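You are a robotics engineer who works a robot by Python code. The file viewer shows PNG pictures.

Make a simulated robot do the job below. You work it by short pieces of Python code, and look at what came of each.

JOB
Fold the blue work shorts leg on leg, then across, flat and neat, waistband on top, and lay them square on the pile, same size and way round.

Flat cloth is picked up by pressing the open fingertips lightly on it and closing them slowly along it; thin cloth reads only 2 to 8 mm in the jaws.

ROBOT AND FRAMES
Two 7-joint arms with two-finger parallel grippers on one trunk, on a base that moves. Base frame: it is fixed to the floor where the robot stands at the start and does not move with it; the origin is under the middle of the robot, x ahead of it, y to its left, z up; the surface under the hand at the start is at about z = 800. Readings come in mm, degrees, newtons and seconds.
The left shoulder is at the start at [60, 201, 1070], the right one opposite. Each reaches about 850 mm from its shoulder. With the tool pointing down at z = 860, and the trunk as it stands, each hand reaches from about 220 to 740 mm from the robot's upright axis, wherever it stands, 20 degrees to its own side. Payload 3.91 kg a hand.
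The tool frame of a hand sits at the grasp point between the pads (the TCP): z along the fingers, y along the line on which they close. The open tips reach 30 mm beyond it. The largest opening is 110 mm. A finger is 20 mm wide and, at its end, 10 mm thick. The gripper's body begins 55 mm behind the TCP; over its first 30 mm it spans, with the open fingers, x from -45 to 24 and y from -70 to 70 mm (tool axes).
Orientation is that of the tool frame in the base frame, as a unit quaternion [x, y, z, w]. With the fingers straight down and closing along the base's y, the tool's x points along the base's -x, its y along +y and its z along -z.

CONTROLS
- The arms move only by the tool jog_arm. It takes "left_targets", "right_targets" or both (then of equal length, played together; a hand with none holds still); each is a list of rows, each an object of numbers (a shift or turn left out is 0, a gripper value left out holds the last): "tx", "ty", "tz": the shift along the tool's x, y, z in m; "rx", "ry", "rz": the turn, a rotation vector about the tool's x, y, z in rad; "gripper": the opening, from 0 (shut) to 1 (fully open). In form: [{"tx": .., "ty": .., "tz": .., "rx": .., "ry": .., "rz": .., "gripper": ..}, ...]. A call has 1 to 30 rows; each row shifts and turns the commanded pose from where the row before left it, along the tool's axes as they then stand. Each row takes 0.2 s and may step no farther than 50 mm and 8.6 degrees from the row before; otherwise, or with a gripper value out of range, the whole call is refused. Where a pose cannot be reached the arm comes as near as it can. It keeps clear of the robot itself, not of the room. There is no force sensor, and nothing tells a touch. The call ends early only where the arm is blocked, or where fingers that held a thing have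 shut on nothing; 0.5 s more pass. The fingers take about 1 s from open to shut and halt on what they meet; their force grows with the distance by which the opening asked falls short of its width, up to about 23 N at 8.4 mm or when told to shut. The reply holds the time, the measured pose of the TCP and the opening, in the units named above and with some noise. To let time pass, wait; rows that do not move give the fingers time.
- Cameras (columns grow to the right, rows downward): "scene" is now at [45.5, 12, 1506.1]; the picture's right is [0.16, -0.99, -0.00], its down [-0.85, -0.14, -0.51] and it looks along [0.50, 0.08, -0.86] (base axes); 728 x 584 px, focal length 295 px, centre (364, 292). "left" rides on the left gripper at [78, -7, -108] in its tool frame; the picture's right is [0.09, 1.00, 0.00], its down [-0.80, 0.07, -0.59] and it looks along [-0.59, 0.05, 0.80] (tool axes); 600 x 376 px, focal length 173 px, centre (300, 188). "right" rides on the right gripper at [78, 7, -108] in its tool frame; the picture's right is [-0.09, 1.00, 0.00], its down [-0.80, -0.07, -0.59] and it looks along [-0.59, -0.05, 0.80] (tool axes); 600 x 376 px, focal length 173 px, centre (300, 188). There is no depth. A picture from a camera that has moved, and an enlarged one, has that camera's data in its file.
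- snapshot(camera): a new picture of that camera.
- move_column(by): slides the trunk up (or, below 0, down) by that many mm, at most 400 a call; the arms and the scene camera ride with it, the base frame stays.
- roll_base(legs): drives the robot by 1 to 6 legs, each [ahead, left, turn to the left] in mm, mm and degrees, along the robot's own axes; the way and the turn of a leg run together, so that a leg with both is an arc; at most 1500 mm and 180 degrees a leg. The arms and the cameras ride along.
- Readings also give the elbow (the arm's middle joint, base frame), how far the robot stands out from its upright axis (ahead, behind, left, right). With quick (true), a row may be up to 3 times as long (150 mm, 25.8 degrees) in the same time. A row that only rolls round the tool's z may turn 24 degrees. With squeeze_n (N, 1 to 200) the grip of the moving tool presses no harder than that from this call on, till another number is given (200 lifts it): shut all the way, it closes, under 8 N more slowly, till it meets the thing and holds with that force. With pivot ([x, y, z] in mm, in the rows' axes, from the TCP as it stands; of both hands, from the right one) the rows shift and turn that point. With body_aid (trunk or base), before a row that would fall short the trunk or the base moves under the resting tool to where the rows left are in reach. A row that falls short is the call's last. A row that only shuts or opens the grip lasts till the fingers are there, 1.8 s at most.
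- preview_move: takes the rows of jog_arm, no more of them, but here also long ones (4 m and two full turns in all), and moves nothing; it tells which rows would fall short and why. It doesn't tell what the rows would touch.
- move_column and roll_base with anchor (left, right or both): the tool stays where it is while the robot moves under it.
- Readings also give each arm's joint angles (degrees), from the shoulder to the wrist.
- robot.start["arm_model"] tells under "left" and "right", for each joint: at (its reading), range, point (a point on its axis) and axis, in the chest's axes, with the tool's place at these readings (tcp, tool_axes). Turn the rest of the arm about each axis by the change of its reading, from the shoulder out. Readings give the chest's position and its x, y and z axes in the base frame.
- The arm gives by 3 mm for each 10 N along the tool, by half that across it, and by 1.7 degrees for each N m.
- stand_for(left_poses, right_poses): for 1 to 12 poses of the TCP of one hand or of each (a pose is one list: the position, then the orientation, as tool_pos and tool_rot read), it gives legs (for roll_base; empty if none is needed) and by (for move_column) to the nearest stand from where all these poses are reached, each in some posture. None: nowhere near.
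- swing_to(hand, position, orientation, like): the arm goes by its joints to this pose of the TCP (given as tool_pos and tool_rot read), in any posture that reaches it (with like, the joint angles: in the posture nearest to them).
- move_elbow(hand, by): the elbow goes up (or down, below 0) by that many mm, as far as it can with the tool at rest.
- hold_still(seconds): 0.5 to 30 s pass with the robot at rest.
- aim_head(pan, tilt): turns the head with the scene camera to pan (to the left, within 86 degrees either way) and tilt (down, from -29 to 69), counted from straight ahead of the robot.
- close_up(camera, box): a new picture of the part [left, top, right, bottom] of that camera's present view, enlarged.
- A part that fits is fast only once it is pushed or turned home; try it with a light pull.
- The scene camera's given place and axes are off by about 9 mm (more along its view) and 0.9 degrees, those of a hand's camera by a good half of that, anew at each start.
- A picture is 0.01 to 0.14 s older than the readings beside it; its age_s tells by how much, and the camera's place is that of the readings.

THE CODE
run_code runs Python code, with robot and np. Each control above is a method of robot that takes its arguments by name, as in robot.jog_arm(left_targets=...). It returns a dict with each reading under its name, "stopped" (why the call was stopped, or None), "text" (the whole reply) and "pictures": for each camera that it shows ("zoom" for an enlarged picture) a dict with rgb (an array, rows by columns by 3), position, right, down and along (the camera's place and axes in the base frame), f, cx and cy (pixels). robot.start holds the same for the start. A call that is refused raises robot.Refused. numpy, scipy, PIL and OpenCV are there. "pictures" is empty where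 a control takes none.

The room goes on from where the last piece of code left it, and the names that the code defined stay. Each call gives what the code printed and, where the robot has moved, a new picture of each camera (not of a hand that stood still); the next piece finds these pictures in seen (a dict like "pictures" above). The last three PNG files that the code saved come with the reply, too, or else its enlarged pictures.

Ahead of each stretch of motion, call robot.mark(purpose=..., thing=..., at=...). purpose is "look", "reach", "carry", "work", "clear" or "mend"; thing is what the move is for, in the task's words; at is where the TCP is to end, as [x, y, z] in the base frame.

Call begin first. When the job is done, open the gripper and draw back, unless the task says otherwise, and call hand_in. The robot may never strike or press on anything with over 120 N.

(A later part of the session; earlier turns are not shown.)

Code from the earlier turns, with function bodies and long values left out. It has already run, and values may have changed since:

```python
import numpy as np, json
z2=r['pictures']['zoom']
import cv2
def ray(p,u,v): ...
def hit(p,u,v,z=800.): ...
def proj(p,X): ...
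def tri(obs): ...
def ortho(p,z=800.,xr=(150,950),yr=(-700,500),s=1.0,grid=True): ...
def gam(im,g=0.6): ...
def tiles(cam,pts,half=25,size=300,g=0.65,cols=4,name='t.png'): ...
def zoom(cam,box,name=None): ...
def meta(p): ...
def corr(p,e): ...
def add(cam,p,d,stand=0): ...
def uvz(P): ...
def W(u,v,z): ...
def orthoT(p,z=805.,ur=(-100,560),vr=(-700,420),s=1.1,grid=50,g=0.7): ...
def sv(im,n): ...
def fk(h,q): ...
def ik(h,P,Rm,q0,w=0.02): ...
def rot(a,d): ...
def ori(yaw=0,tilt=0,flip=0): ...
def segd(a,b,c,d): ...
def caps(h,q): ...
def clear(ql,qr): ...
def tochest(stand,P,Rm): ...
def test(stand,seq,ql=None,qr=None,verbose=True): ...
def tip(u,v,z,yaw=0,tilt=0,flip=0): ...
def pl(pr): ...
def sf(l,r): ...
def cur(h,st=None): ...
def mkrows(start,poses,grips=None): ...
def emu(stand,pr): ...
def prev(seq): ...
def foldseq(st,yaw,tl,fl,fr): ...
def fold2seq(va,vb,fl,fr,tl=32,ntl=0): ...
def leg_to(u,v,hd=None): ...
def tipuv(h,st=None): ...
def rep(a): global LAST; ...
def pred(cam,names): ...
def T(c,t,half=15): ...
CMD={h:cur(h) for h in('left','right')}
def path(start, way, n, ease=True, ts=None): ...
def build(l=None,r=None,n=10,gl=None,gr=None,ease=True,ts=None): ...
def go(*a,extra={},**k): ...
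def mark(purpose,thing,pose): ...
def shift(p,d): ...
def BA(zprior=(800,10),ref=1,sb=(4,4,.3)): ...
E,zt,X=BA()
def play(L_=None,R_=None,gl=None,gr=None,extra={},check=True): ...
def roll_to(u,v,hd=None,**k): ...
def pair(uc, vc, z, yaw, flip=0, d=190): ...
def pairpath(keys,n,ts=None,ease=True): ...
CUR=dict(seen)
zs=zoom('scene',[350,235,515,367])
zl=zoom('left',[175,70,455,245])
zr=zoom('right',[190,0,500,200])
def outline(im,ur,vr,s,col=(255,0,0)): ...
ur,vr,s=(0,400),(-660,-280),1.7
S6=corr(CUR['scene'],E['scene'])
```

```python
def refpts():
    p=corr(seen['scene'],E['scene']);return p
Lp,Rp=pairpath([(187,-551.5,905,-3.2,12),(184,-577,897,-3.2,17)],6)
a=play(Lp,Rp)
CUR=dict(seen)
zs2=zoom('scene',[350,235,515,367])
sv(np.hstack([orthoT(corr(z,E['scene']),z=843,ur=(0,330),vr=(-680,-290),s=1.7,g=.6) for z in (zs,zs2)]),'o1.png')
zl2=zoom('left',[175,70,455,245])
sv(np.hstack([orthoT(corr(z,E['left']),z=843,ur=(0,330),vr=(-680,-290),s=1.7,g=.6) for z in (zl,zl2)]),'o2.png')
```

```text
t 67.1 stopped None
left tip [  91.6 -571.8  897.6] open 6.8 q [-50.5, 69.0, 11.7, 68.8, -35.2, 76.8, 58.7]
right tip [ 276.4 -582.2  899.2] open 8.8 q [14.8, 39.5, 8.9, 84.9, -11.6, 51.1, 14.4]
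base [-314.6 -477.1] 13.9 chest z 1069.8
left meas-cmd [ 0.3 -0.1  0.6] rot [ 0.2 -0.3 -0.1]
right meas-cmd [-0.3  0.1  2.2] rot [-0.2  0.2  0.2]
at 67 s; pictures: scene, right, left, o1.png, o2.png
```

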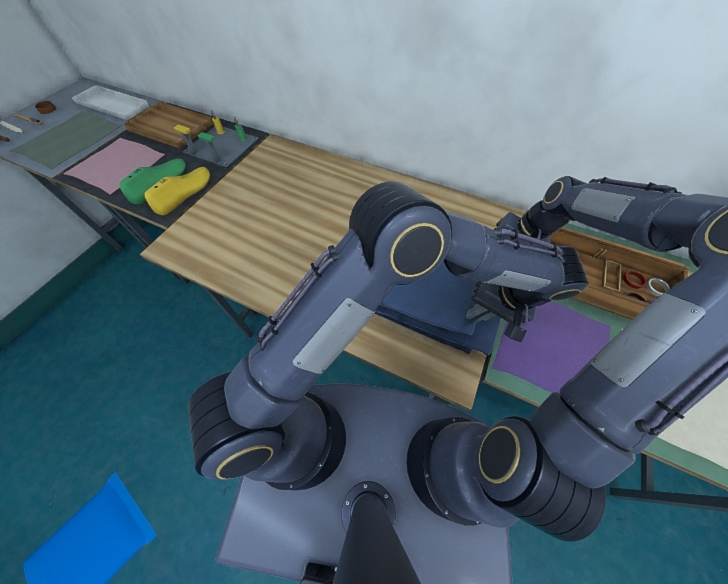

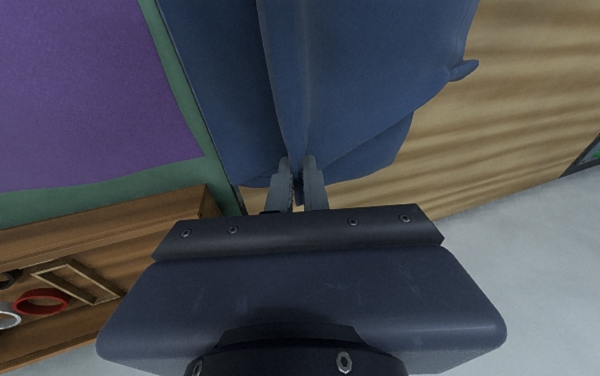

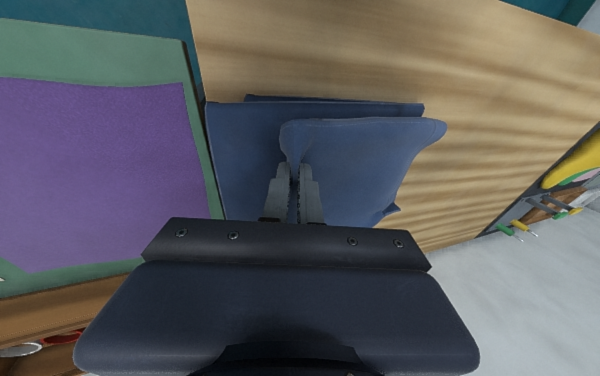

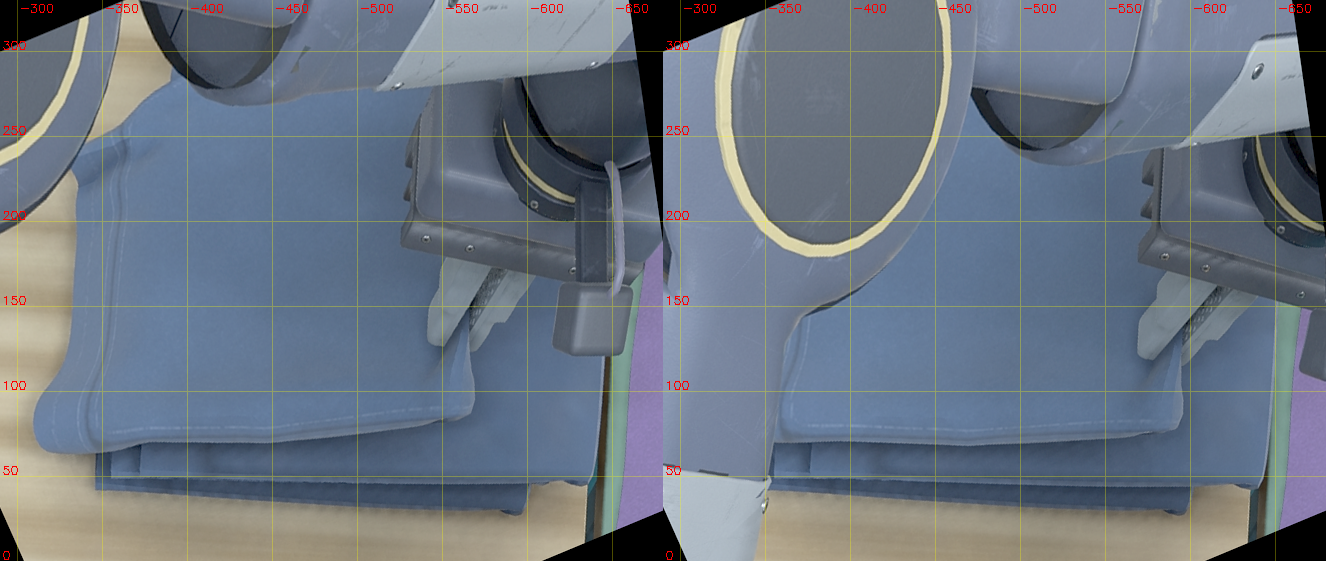

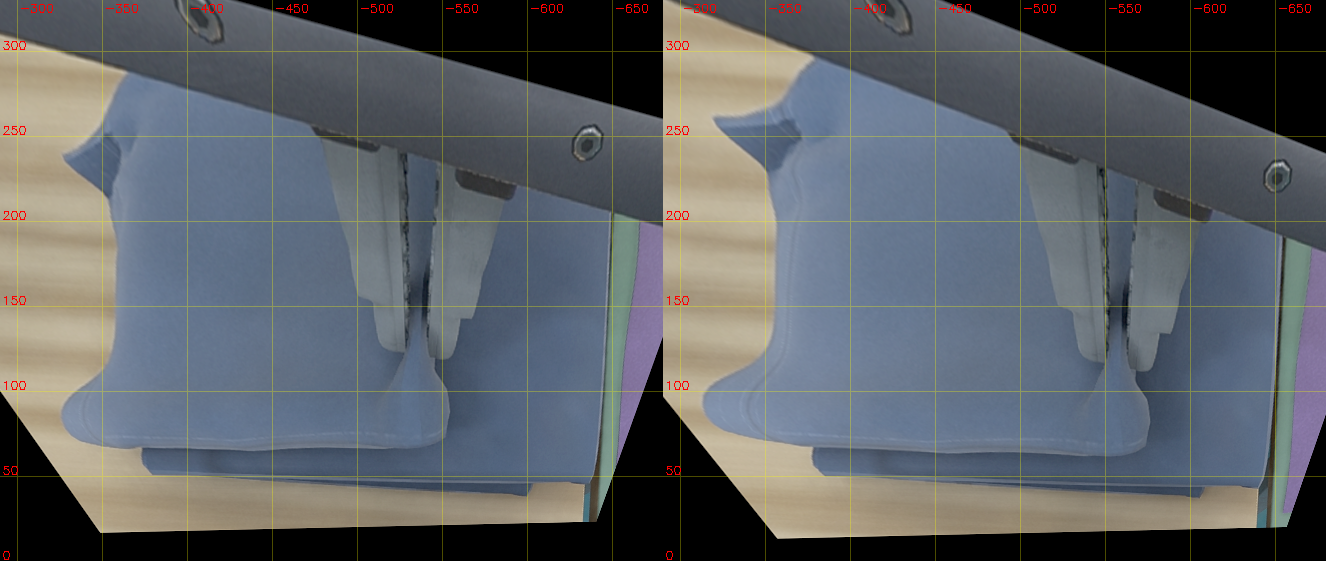

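```python
Lp,Rp=pairpath([(184,-577,897,-3.2,17),(178,-602,884,-3.2,23),(175,-620,862,-3.2,28)],9)
a=play(Lp,Rp)
CUR=dict(seen)
zs2=zoom('scene',[350,235,535,383]);zl2=zoom('left',[235,70,535,258]);zr2=zoom('right',[230,0,560,206])
sv(np.hstack([orthoT(corr(z,E[c]),z=848,ur=(0,400),vr=(-690,-300),s=1.6,g=.6) for z,c in ((zs2,'scene'),(zl2,'left'))]),'o1.png')
sv(np.hstack([gam(zl2['rgb'],.55),gam(zr2['rgb'],.5)]),'a.png')
```

```text
t 69.6 stopped None
left tip [  82.9 -614.8  863.6] open 7.0 q [-59.0, 83.9, 8.9, 50.6, -36.0, 88.9, 59.8]
right tip [ 267.9 -624.9  864.7] open 8.8 q [31.6, 41.6, 16.1, 87.3, -2.3, 47.0, -3.2]
base [-314.6 -477.1] 13.9 chest z 1069.9
left meas-cmd [ 0.5 -0.   1.5] rot [ 0.  -0.4 -0.3]
right meas-cmd [0.  0.4 2.7] rot [-0.3 -0.   0.2]
at 70 s; pictures: scene, right, left, o1.png, a.png
```

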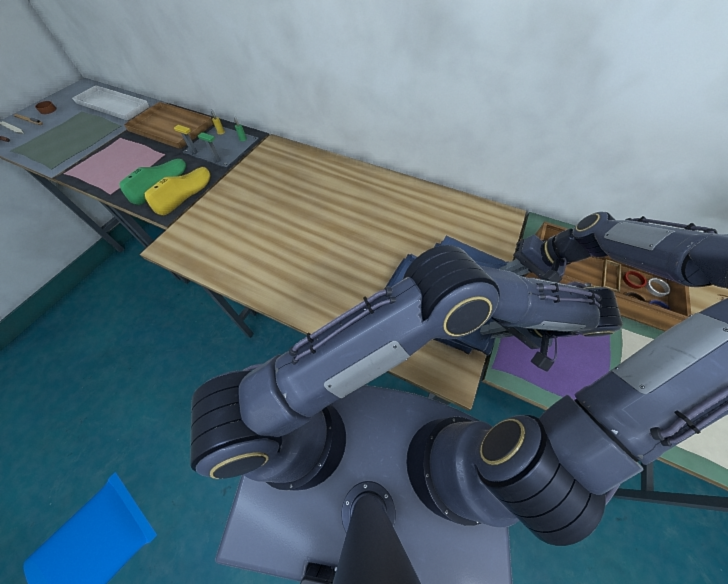

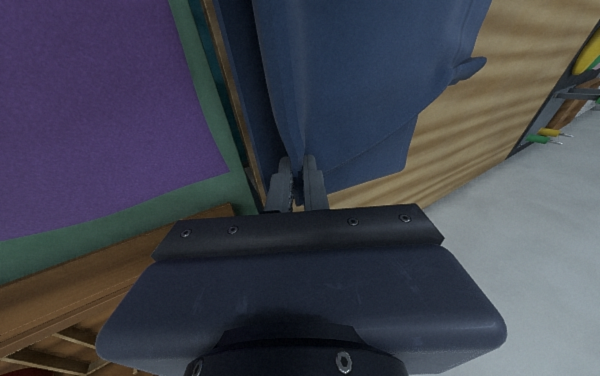

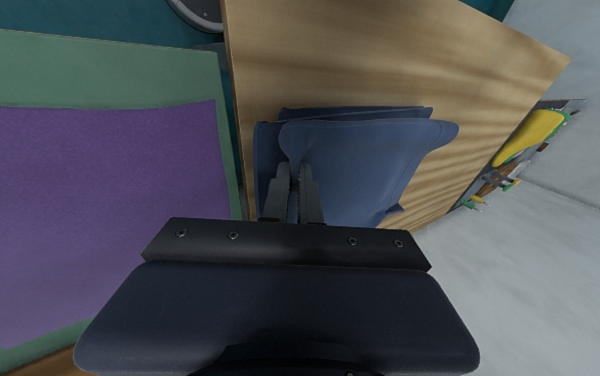

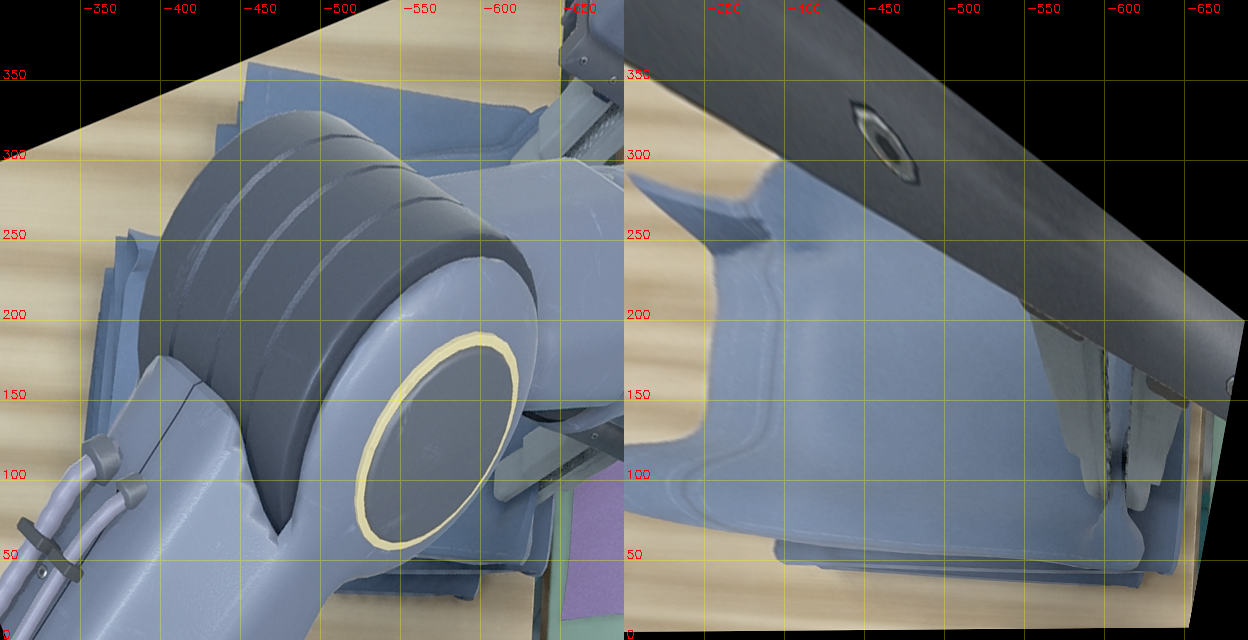

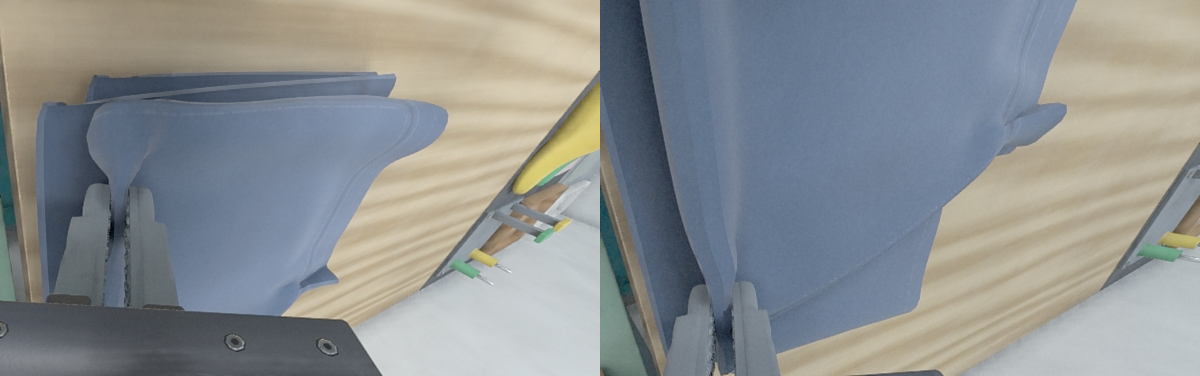

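```python
mark('clear','folded blue work shorts',pair(173,-665,905,-3.2,15,d=186)[0])
K=[(175,-620,862,-3.2,28),(175,-621,863,-3.2,28),(175,-623,865,-3.2,27),(175,-627,868,-3.2,26),(174,-634,874,-3.2,24),(174,-644,883,-3.2,21),(173,-655,894,-3.2,17),(173,-664,905,-3.2,13)]
ps=[pair(*k,d=186) for k in K];g=[18,26,33,38,38,38,38,38]
a=play([p[0] for p in ps],[p[1] for p in ps],g,g)
```

```text
t 72.7 stopped None
left tip [  80.6 -660.   905.3] open 38.0 q [-56.9, 77.2, 13.9, 52.2, -31.4, 82.5, 58.9]
right tip [ 266.  -669.1  906.4] open 38.0 q [21.7, 34.4, 7.3, 86.5, -13.2, 54.0, 7.3]
base [-314.6 -477.1] 13.9 chest z 1069.8
left meas-cmd [ 0.5 -1.3  0.3] rot [ 0.3 -0.1 -0.1]
right meas-cmd [0.  0.2 1.5] rot [-0.3 -0.2  0.1]
at 73 s; pictures: scene, right, left
```

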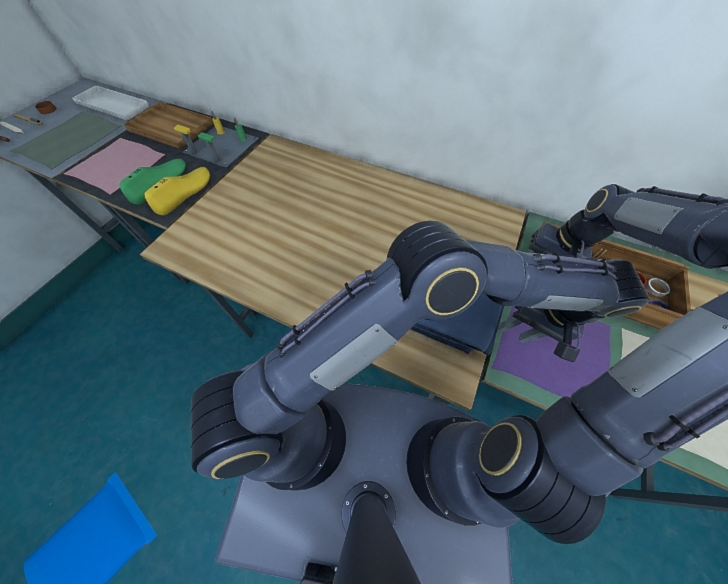

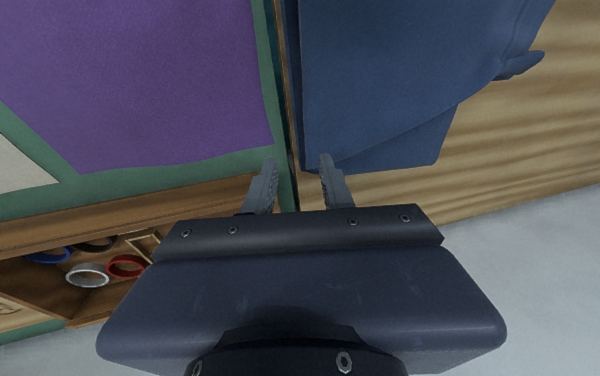

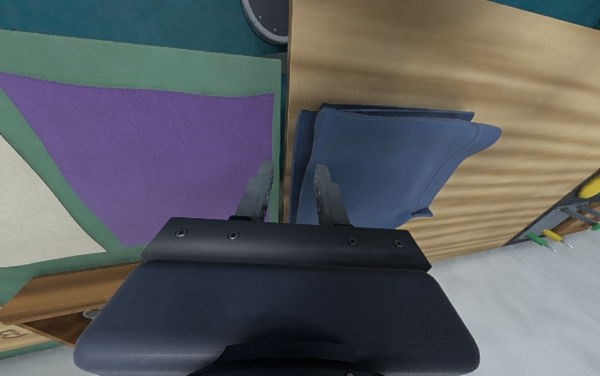

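```python
CUR=dict(seen);P7=dict(seen)
zs=zoom('scene',[400,280,520,376]);zl=zoom('left',[275,85,515,235]);zr=zoom('right',[265,0,565,188])
sv(np.hstack([orthoT(corr(z,E[c]),z=850,ur=(0,400),vr=(-690,-300),s=1.6,g=.55) for z,c in ((zl,'left'),(zr,'right'))]),'o1.png')
zl3=zoom('left',[280,90,360,140]);zr3=zoom('right',[475,30,555,80+10]);zr4=zoom('right',[280,135,360,185]);zl4=zoom('left',[430,100,510,160])
sv(np.vstack([np.hstack([gam(zl3['rgb'],.5),gam(zl4['rgb'],.5)]),np.hstack([gam(zr4['rgb'],.5),gam(zr3['rgb'],.5)])]),'a.png')
sv(gam(zs['rgb'],.55),'b.png')
for c in('left','right'): print(c,uvz(CUR[c]['position']))
```

```text
left [   0.2 -695.2 1038.7]
right [ 186.8 -688.8 1042.9]
at 73 s; pictures: o1.png, a.png, b.png
```

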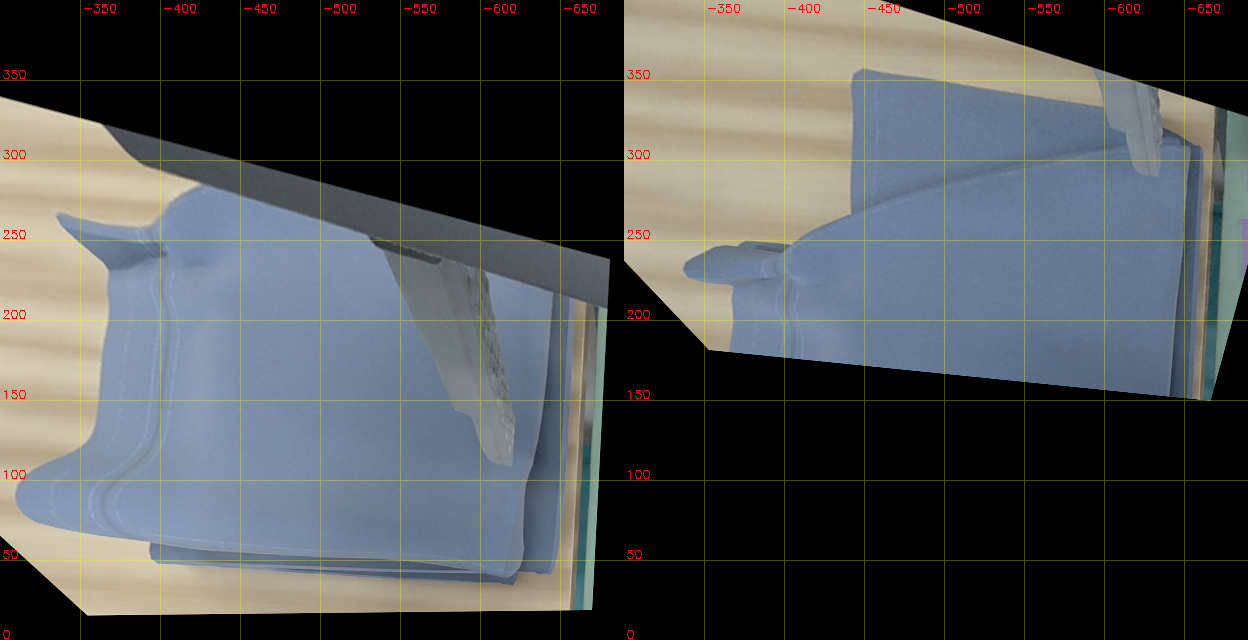

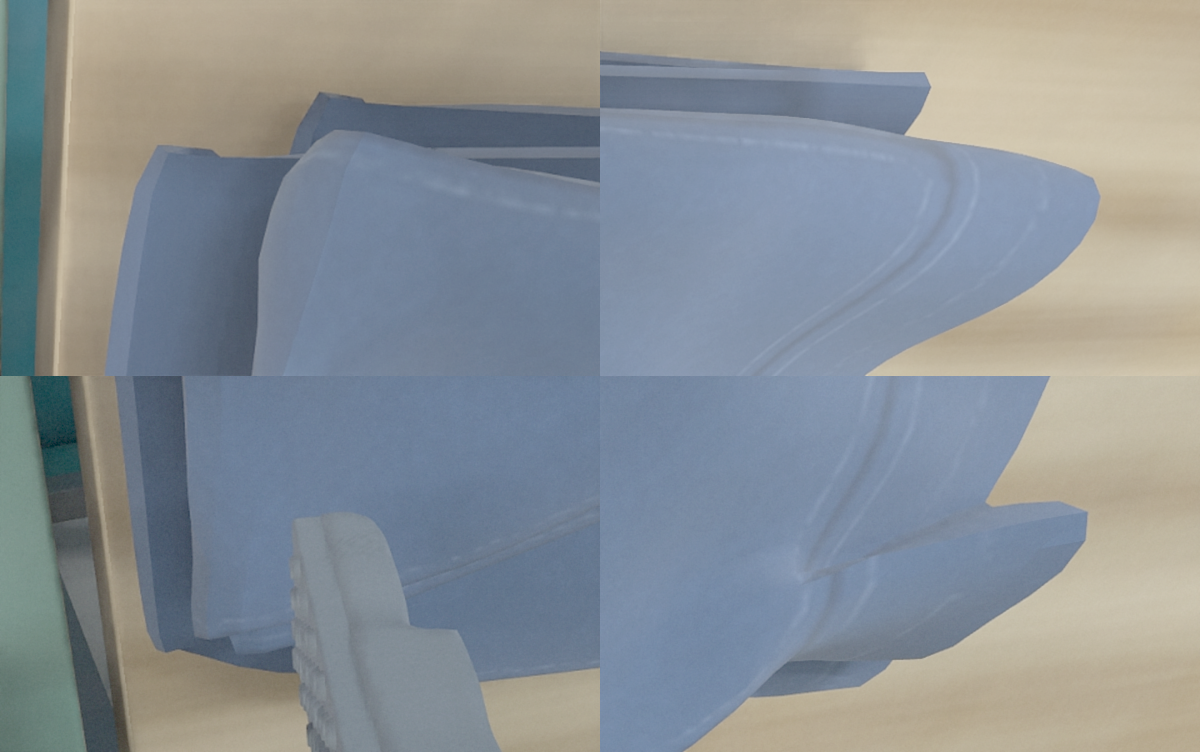

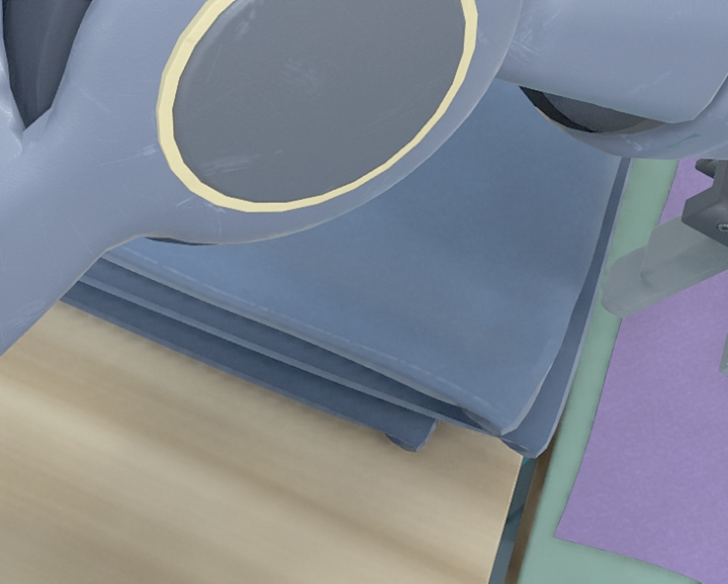

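```python
mark('mend','pile, top pair back in line',pair(181,-654,827,-3.5,5,d=186)[0])
Lp,Rp=pairpath([(173,-664,905,-3.2,13),(174,-689,872,-3.5,8),(175,-692,829,-3.5,5)],7)
L2_,R2_=pairpath([(175,-692,829,-3.5,5),(181,-654,828,-3.5,5)],9)
a=play(Lp+L2_,Rp+R2_)
CUR=dict(seen)
zs=zoom('scene',[400,280,520,376]);zl=zoom('left',[275,70,565,250]);zr=zoom('right',[265,0,600,210])
sv(np.hstack([orthoT(corr(z,E[c]),z=843,ur=(0,400),vr=(-690,-300),s=1.6,g=.55) for z,c in ((zs,'scene'),(zr,'right'))]),'o1.png')
```

```text
t 76.2 stopped None
left tip [  88.9 -649.1  828.8] open 37.8 q [-50.2, 78.7, 14.8, 63.1, -33.4, 64.3, 60.0]
right tip [ 273.8 -659.9  830.3] open 37.5 q [15.0, 44.4, 0.3, 85.8, -20.8, 46.1, 15.8]
base [-314.6 -477.3] 13.8 chest z 1070.3
left meas-cmd [ 0.7 -0.9  0.8] rot [ 0.2 -0.2  0.2]
right meas-cmd [ 0.  -0.1  2.3] rot [-0.2  0.1  0.2]
at 76 s; pictures: scene, right, left, o1.png
```

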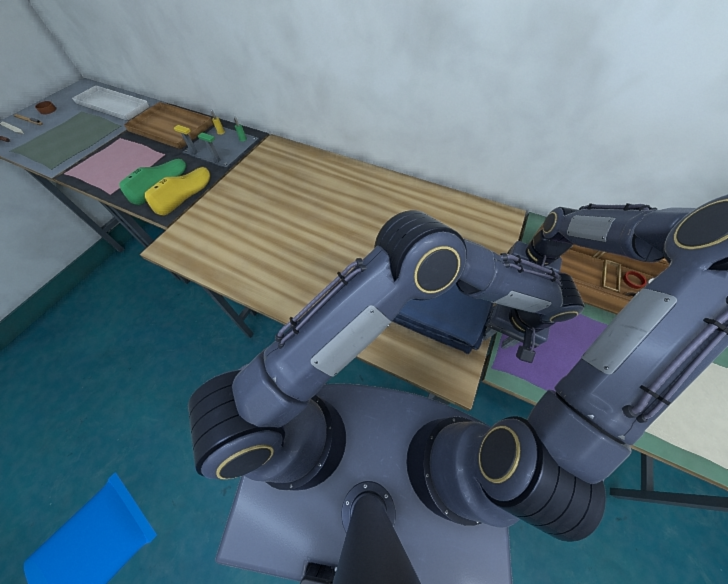

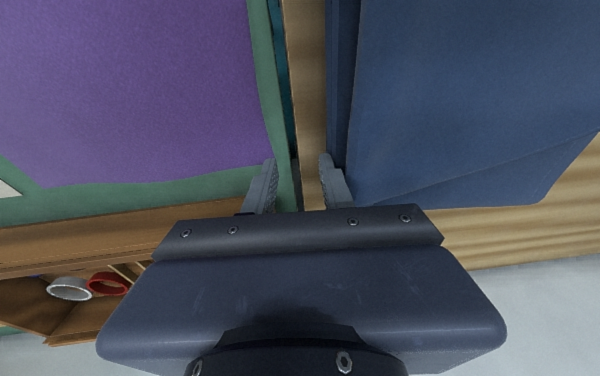

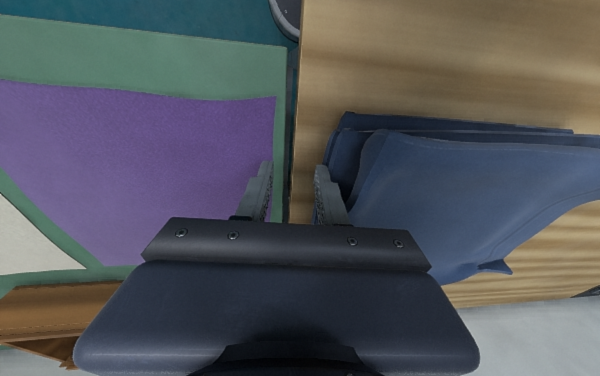

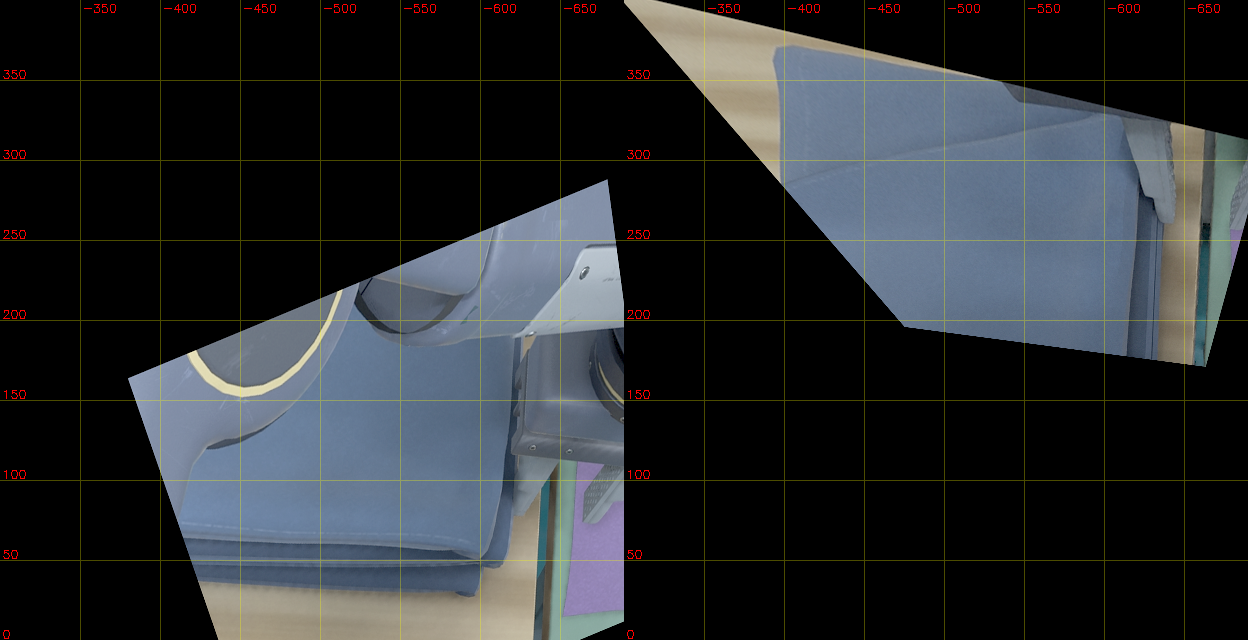

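```python
mark('clear','pile',tip(40,-200,1060,10))
l1,r1=pair(180,-668,880,-3.5,5,d=186);l2,r2=pair(180,-640,945,-3.5,3,d=186)
a=go([l1,l2,tip(70,-420,1020,3),tip(40,-190,1070,12)],[r1,r2,tip(255,-520,950,-3.5),tip(240,-420,930,-3.5)],n=22,ts=[0,.16,.34,.66,1],gl=np.linspace(40,110,22),gr=38)
```

```text
Traceback (most recent call last):
  File "code57", line 4, in <module>
    a=go([l1,l2,tip(70,-420,1020,3),tip(40,-190,1070,12)],[r1,r2,tip(255,-520,950,-3.5),tip(240,-420,930,-3.5)],n=22,ts=[0,.16,.34,.66,1],gl=np.linspace(40,110,22),gr=38)
  File "code18", line 25, in go
    kw,end=build(*a,**k)
           ~~~~~^^^^^^^^
  File "code18", line 21, in build
    assert mx<50 and ma<8.6,(h,mx,ma)
           ^^^^^^^^^^^^^^^^
AssertionError: ('left', np.float64(51.17541392242254), np.float64(1.4757236342981837))
at 76 s; pictures: none, as the robot has not moved
```

```python
a=go([l1,l2,tip(70,-420,1020,3),tip(40,-190,1070,12)],[r1,r2,tip(255,-520,950,-3.5),tip(240,-420,930,-3.5)],n=25,ts=[0,.16,.32,.66,1],gl=[38]*10+list(np.linspace(43,110,15)),gr=38)
```

```text
t 82.4 stopped None
left tip [  40.7 -191.5 1070.6] open 109.8 q [-5.9, 11.3, 9.0, 99.5, -21.7, 75.5, 19.7]
right tip [ 239.7 -420.8  931.3] open 38.0 q [-16.3, 48.7, 2.4, 75.8, -23.6, 63.9, 46.8]
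base [-314.6 -477.1] 13.9 chest z 1069.8
left meas-cmd [ 0.7 -1.4  0.6] rot [-0.2  0.  -0.1]
right meas-cmd [-0.4 -0.7  1.3] rot [-0.2 -0.1  0.2]
at 82 s; pictures: scene, right, left
```

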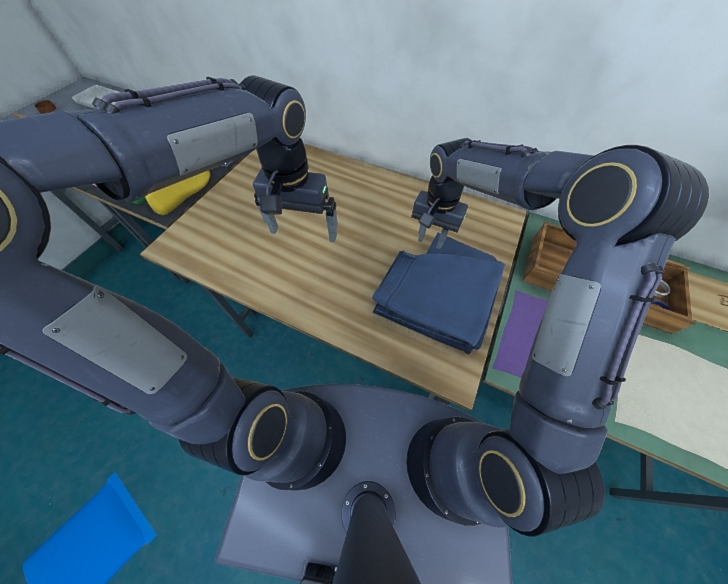

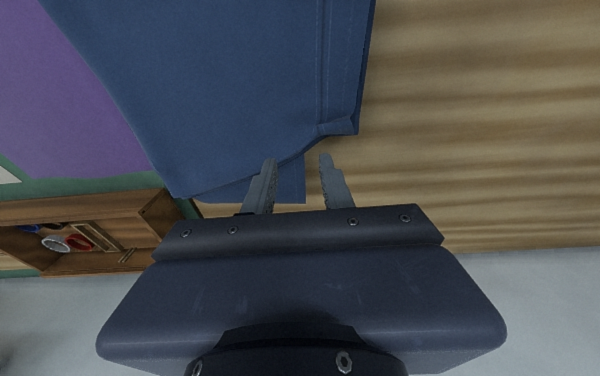

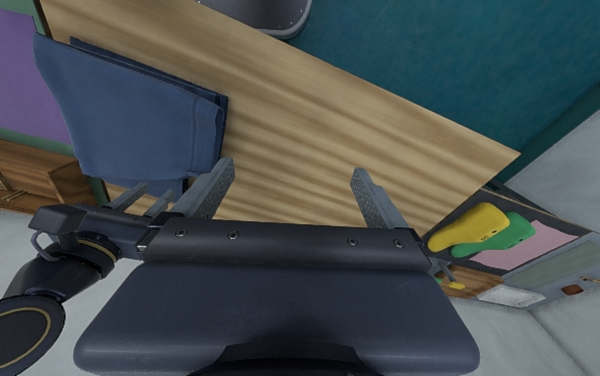

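```python
CUR=dict(seen);P8=dict(seen)
zs=zoom('scene',[355,228,520,360]);zl=zoom('left',[20,25,260,205])
ur,vr,s=(0,400),(-670,-290),1.7
sv(np.hstack([outline(orthoT(corr(z,E[c]),z=853,ur=ur,vr=vr,s=s,g=.6),ur,vr,s) for z,c in ((zs,'scene'),(zl,'left'))]),'o1.png')
sv(gam(zs['rgb'],.6),'a.png')
zr=zoom('right',[290,100,380,156]);zl3=zoom('left',[165,145,229,185]);zl4=zoom('left',[180,80,244,120]);zs3=zoom('scene',[385,238,435,278])
sv(np.vstack([np.hstack([gam(zr['rgb'],.5),gam(zl3['rgb'],.5)]),np.hstack([cv2.resize(gam(zs3['rgb'],.5),(600,481))[50:426],gam(zl4['rgb'],.5)])]),'b.png')
```

```text
at 82 s; pictures: o1.png, a.png, b.png
```

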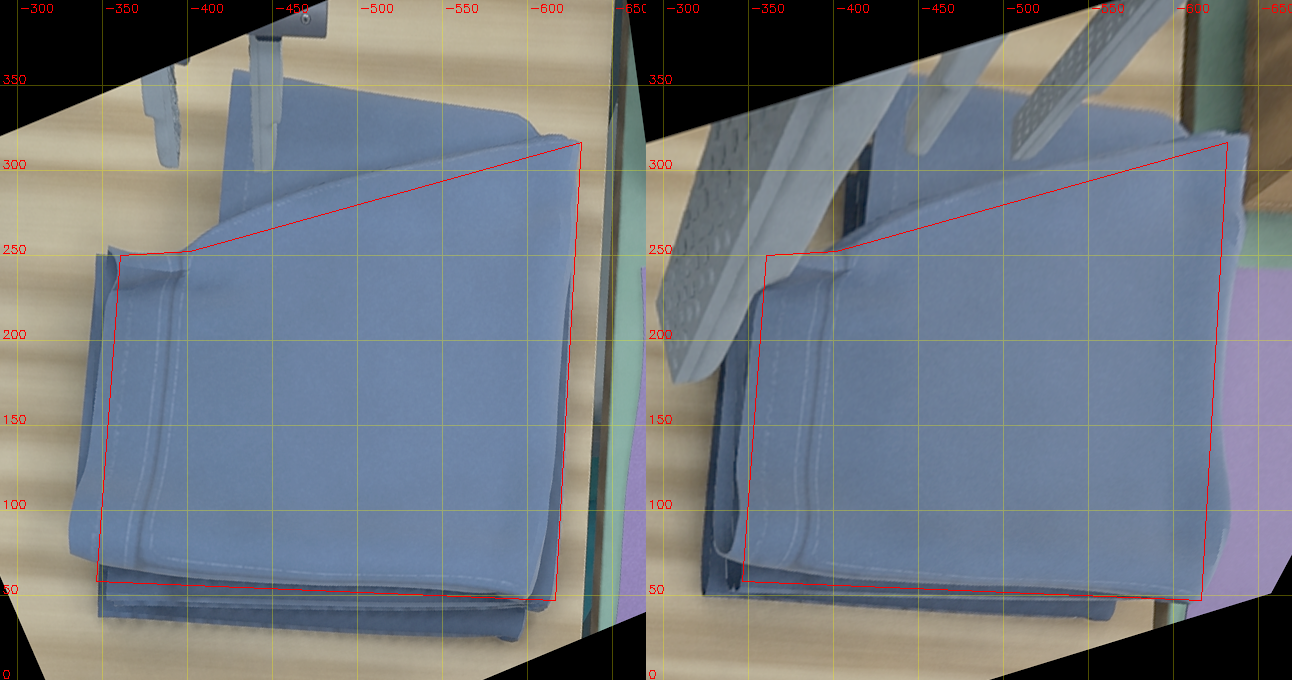

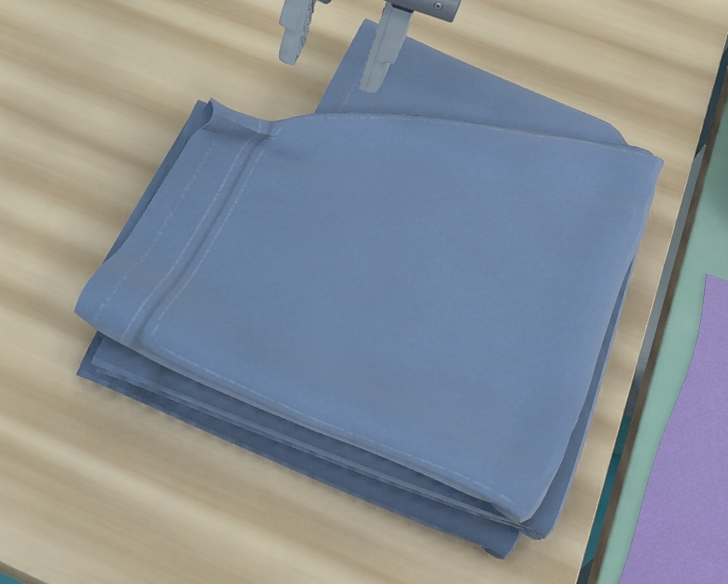

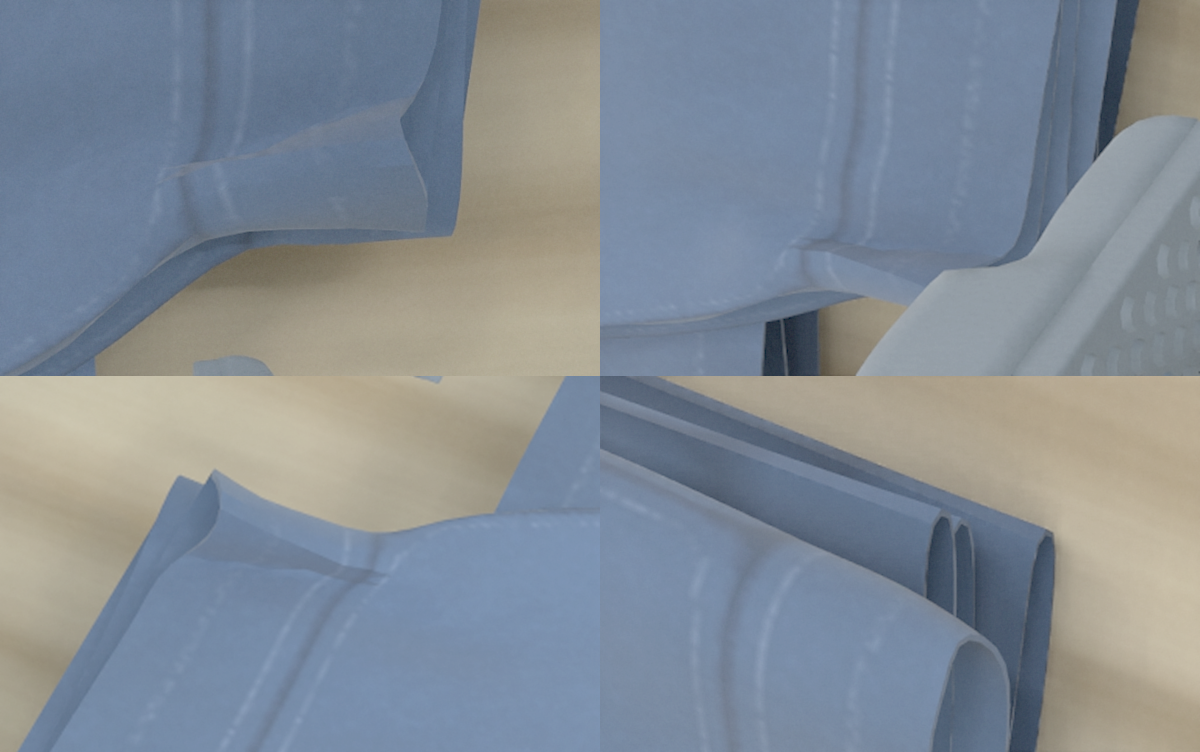

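```python
A_=corr(zs3,E['scene']);B_=corr(zr,E['right']);C_=corr(zl3,E['left'])
def s3(x,y): return (x*728/600,(y-376+50)*584/481)
for nm,o in dict(peak=[(A_,*s3(215,470)),(B_,427,195)],over=[(A_,*s3(219,507)),(B_,401,120)],lowercorner=[(A_,*s3(180,476)),(B_,454,236)],seam=[(A_,*s3(352,578)),(B_,205,165),(C_,840-600,250)]).items():
    P,e=tri(o);print(nm,uvz(P),np.round(e,1))
```

```text
peak [ 232.6 -359.1  880.9] [0.8 0.8]
over [ 218.3 -364.6  886.6] [1.2 1.2]
lowercorner [ 252.  -346.6  851.1] [0. 0.]
seam [ 228.9 -393.9  863.6] [0.7 1.5 1.6]
at 82 s; pictures: none, as the robot has not moved
```

```python
mark('work','blue work shorts, smooth the waistband corner',tip(250,-372,850,-3.5))
w=[tip(200,-385,900,-3.5),tip(194,-368,871,-3.5),tip(222,-369,867,-3.5),tip(240,-370,858,-3.5),tip(250,-371,848,-3.5)]
ps=path(CMD['right'],w,17,ts=[0,.22,.4,.62,.82,1])
ps+=[ps[-1]]*3+path(ps[-1],[tip(260,-372,860,-3.5),tip(262,-385,920,-3.5)],6,ts=[0,.35,1])
g=[0]*len(ps)
a=play(None,ps,None,g)
CUR=dict(seen)
zr=zoom('right',[250,70,400,164]);zl3=zoom('left',[150,125,246,185]);zs3=zoom('scene',[380,235,440,283]);zs=zoom('scene',[355,228,520,360])
sv(np.vstack([np.hstack([gam(zr['rgb'],.5),gam(zl3['rgb'],.5)]),np.hstack([cv2.resize(gam(zs3['rgb'],.5),(600,481)),cv2.resize(gam(zs['rgb'],.55),(600,481))])]),'b.png')
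```

```text
t 88.6 stopped None
left tip [  40.7 -191.3 1070.6] open 109.8 q [-5.9, 11.3, 9.0, 99.5, -21.7, 75.6, 19.7]
right tip [ 261.1 -385.1  920.5] open 0.0 q [-17.7, 56.0, 3.0, 65.3, -23.4, 67.5, 47.1]
base [-314.6 -477.2] 13.9 chest z 1069.3
right meas-cmd [-1.   0.   0.5] rot [-0.2 -0.1  0.2]
at 89 s; pictures: scene, right, b.png
```

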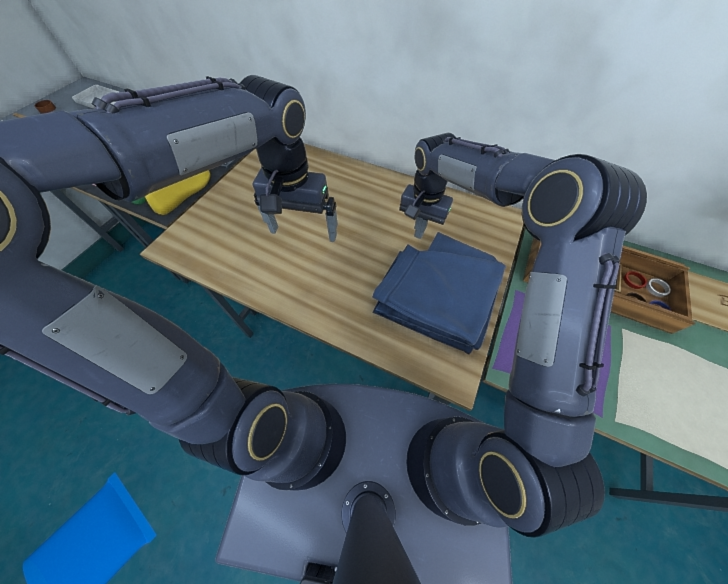

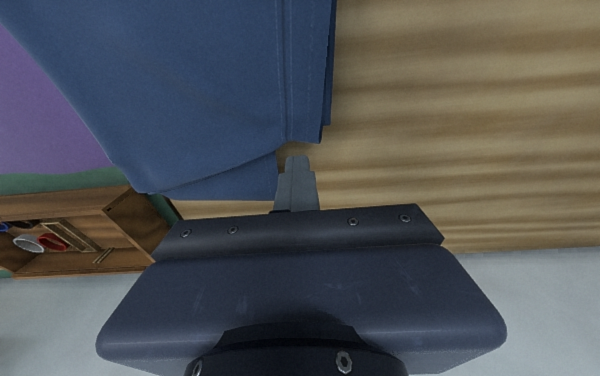

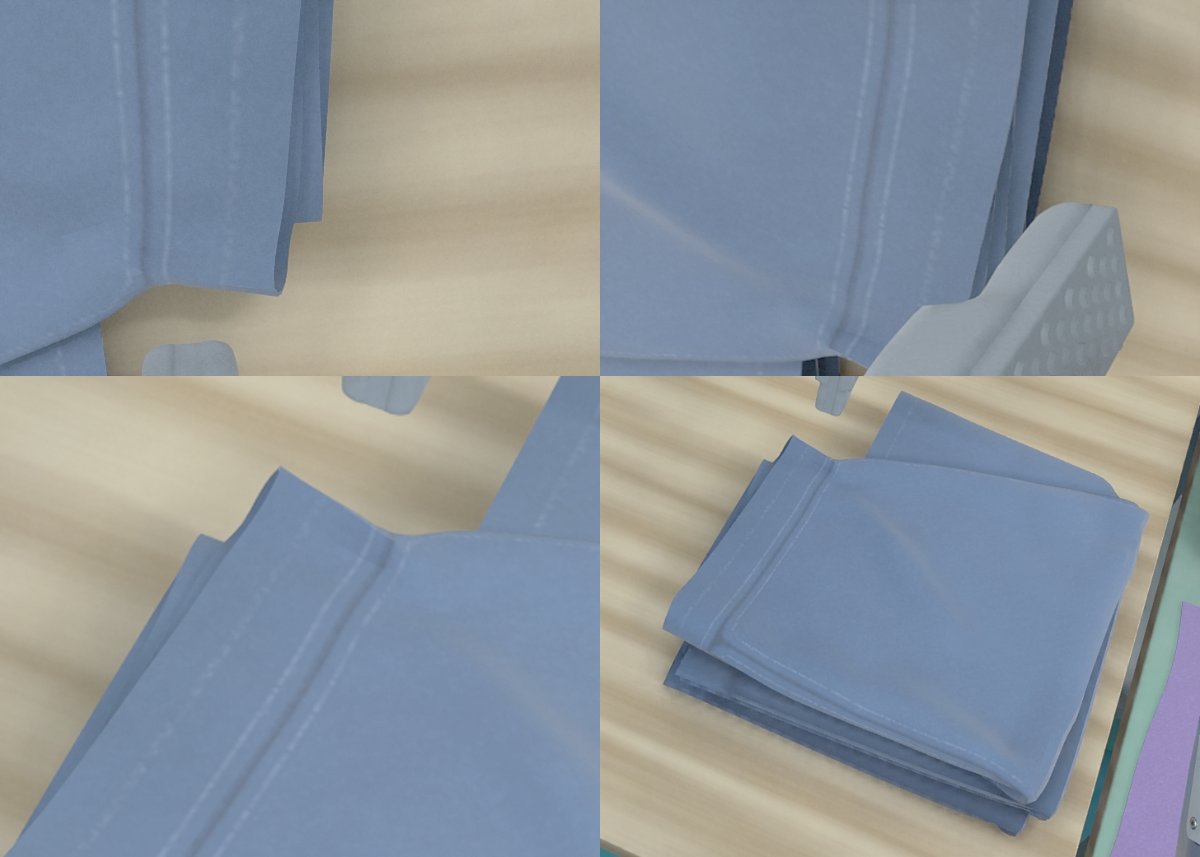

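```python
zl=zoom('left',[20,25,260,205])
sv(np.hstack([outline(orthoT(corr(z,E[c]),z=856,ur=ur,vr=vr,s=s,g=.6),ur,vr,s) for z,c in ((zs,'scene'),(zl,'left'))]),'o1.png')
A_=corr(zs3,E['scene']);B_=corr(zr,E['right'])
def s3(x,y): return (x*728/600,(y-376)*584/481)
for nm,o in dict(upper=[(A_,*s3(279,467)),(B_,279,295)],lowercorner=[(A_,*s3(201,534)),(B_,322,221)],seam=[(A_,*s3(388,541)),(B_,145,282)]).items():
    P,e=tri(o);print(nm,uvz(P),np.round(e,1))
zl4=zoom('left',[160,75,256,135]);zl5=zoom('left',[20,25,132,95])
sv(np.hstack([gam(zl4['rgb'],.5),gam(zl5['rgb'],.5)]),'a.png')
```

```text
upper [ 263.1 -363.1  874.1] [0.2 0.2]
lowercorner [ 252.4 -346.9  849.1] [0. 0.]
seam [ 255.3 -399.5  868.3] [1.1 1.1]
at 89 s; pictures: o1.png, a.png
```

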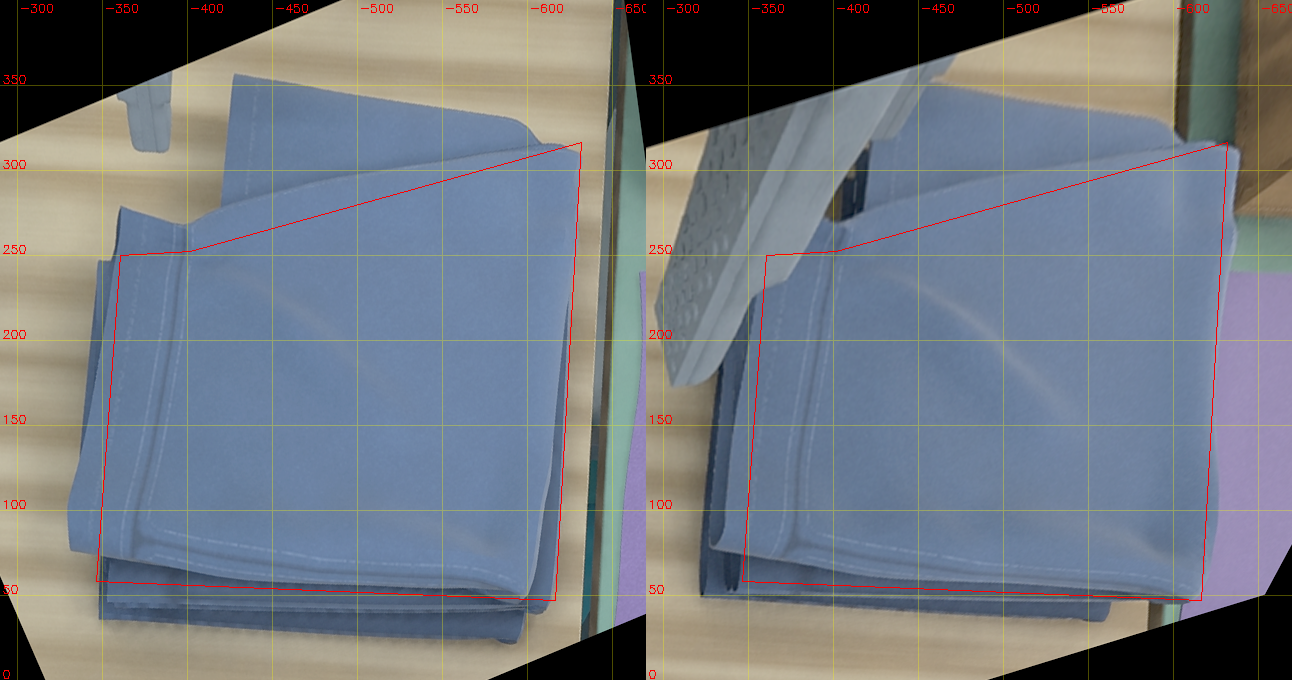

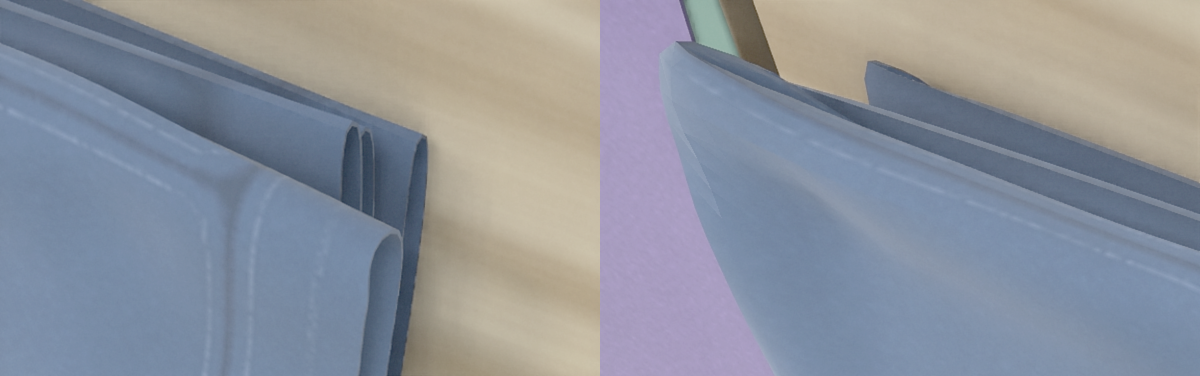

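```python
mark('clear','folded blue work shorts',tip(110,-690,1060,10))
a=go(None,[tip(220,-470,1000,0),tip(110,-690,1060,10)],n=14,ts=[0,.36,1],gr=np.linspace(10,110,14))
CUR=dict(seen)
zs=zoom('scene',[355,228,520,360]);sv(gam(zs['rgb'],.7),'a.png')
sv(np.hstack([outline(orthoT(corr(z,E[c]),z=853,ur=ur,vr=vr,s=s,g=.6),ur,vr,s) for z,c in ((zs,'scene'),(zoom('right',[290,20,560,230]),'right'))]),'o1.png')
```

```text
t 92.4 stopped None
left tip [  40.7 -192.  1070.7] open 109.8 q [-5.9, 11.4, 9.0, 99.3, -21.7, 75.6, 19.6]
right tip [ 109.7 -690.1 1061.5] open 109.8 q [1.3, -0.1, -2.0, 106.7, -21.0, 73.1, 6.3]
base [-314.6 -477.1] 13.8 chest z 1069.3
right meas-cmd [-0.3 -0.1  1.5] rot [-0.  -0.1  0.1]
at 92 s; pictures: scene, right, a.png, o1.png
```

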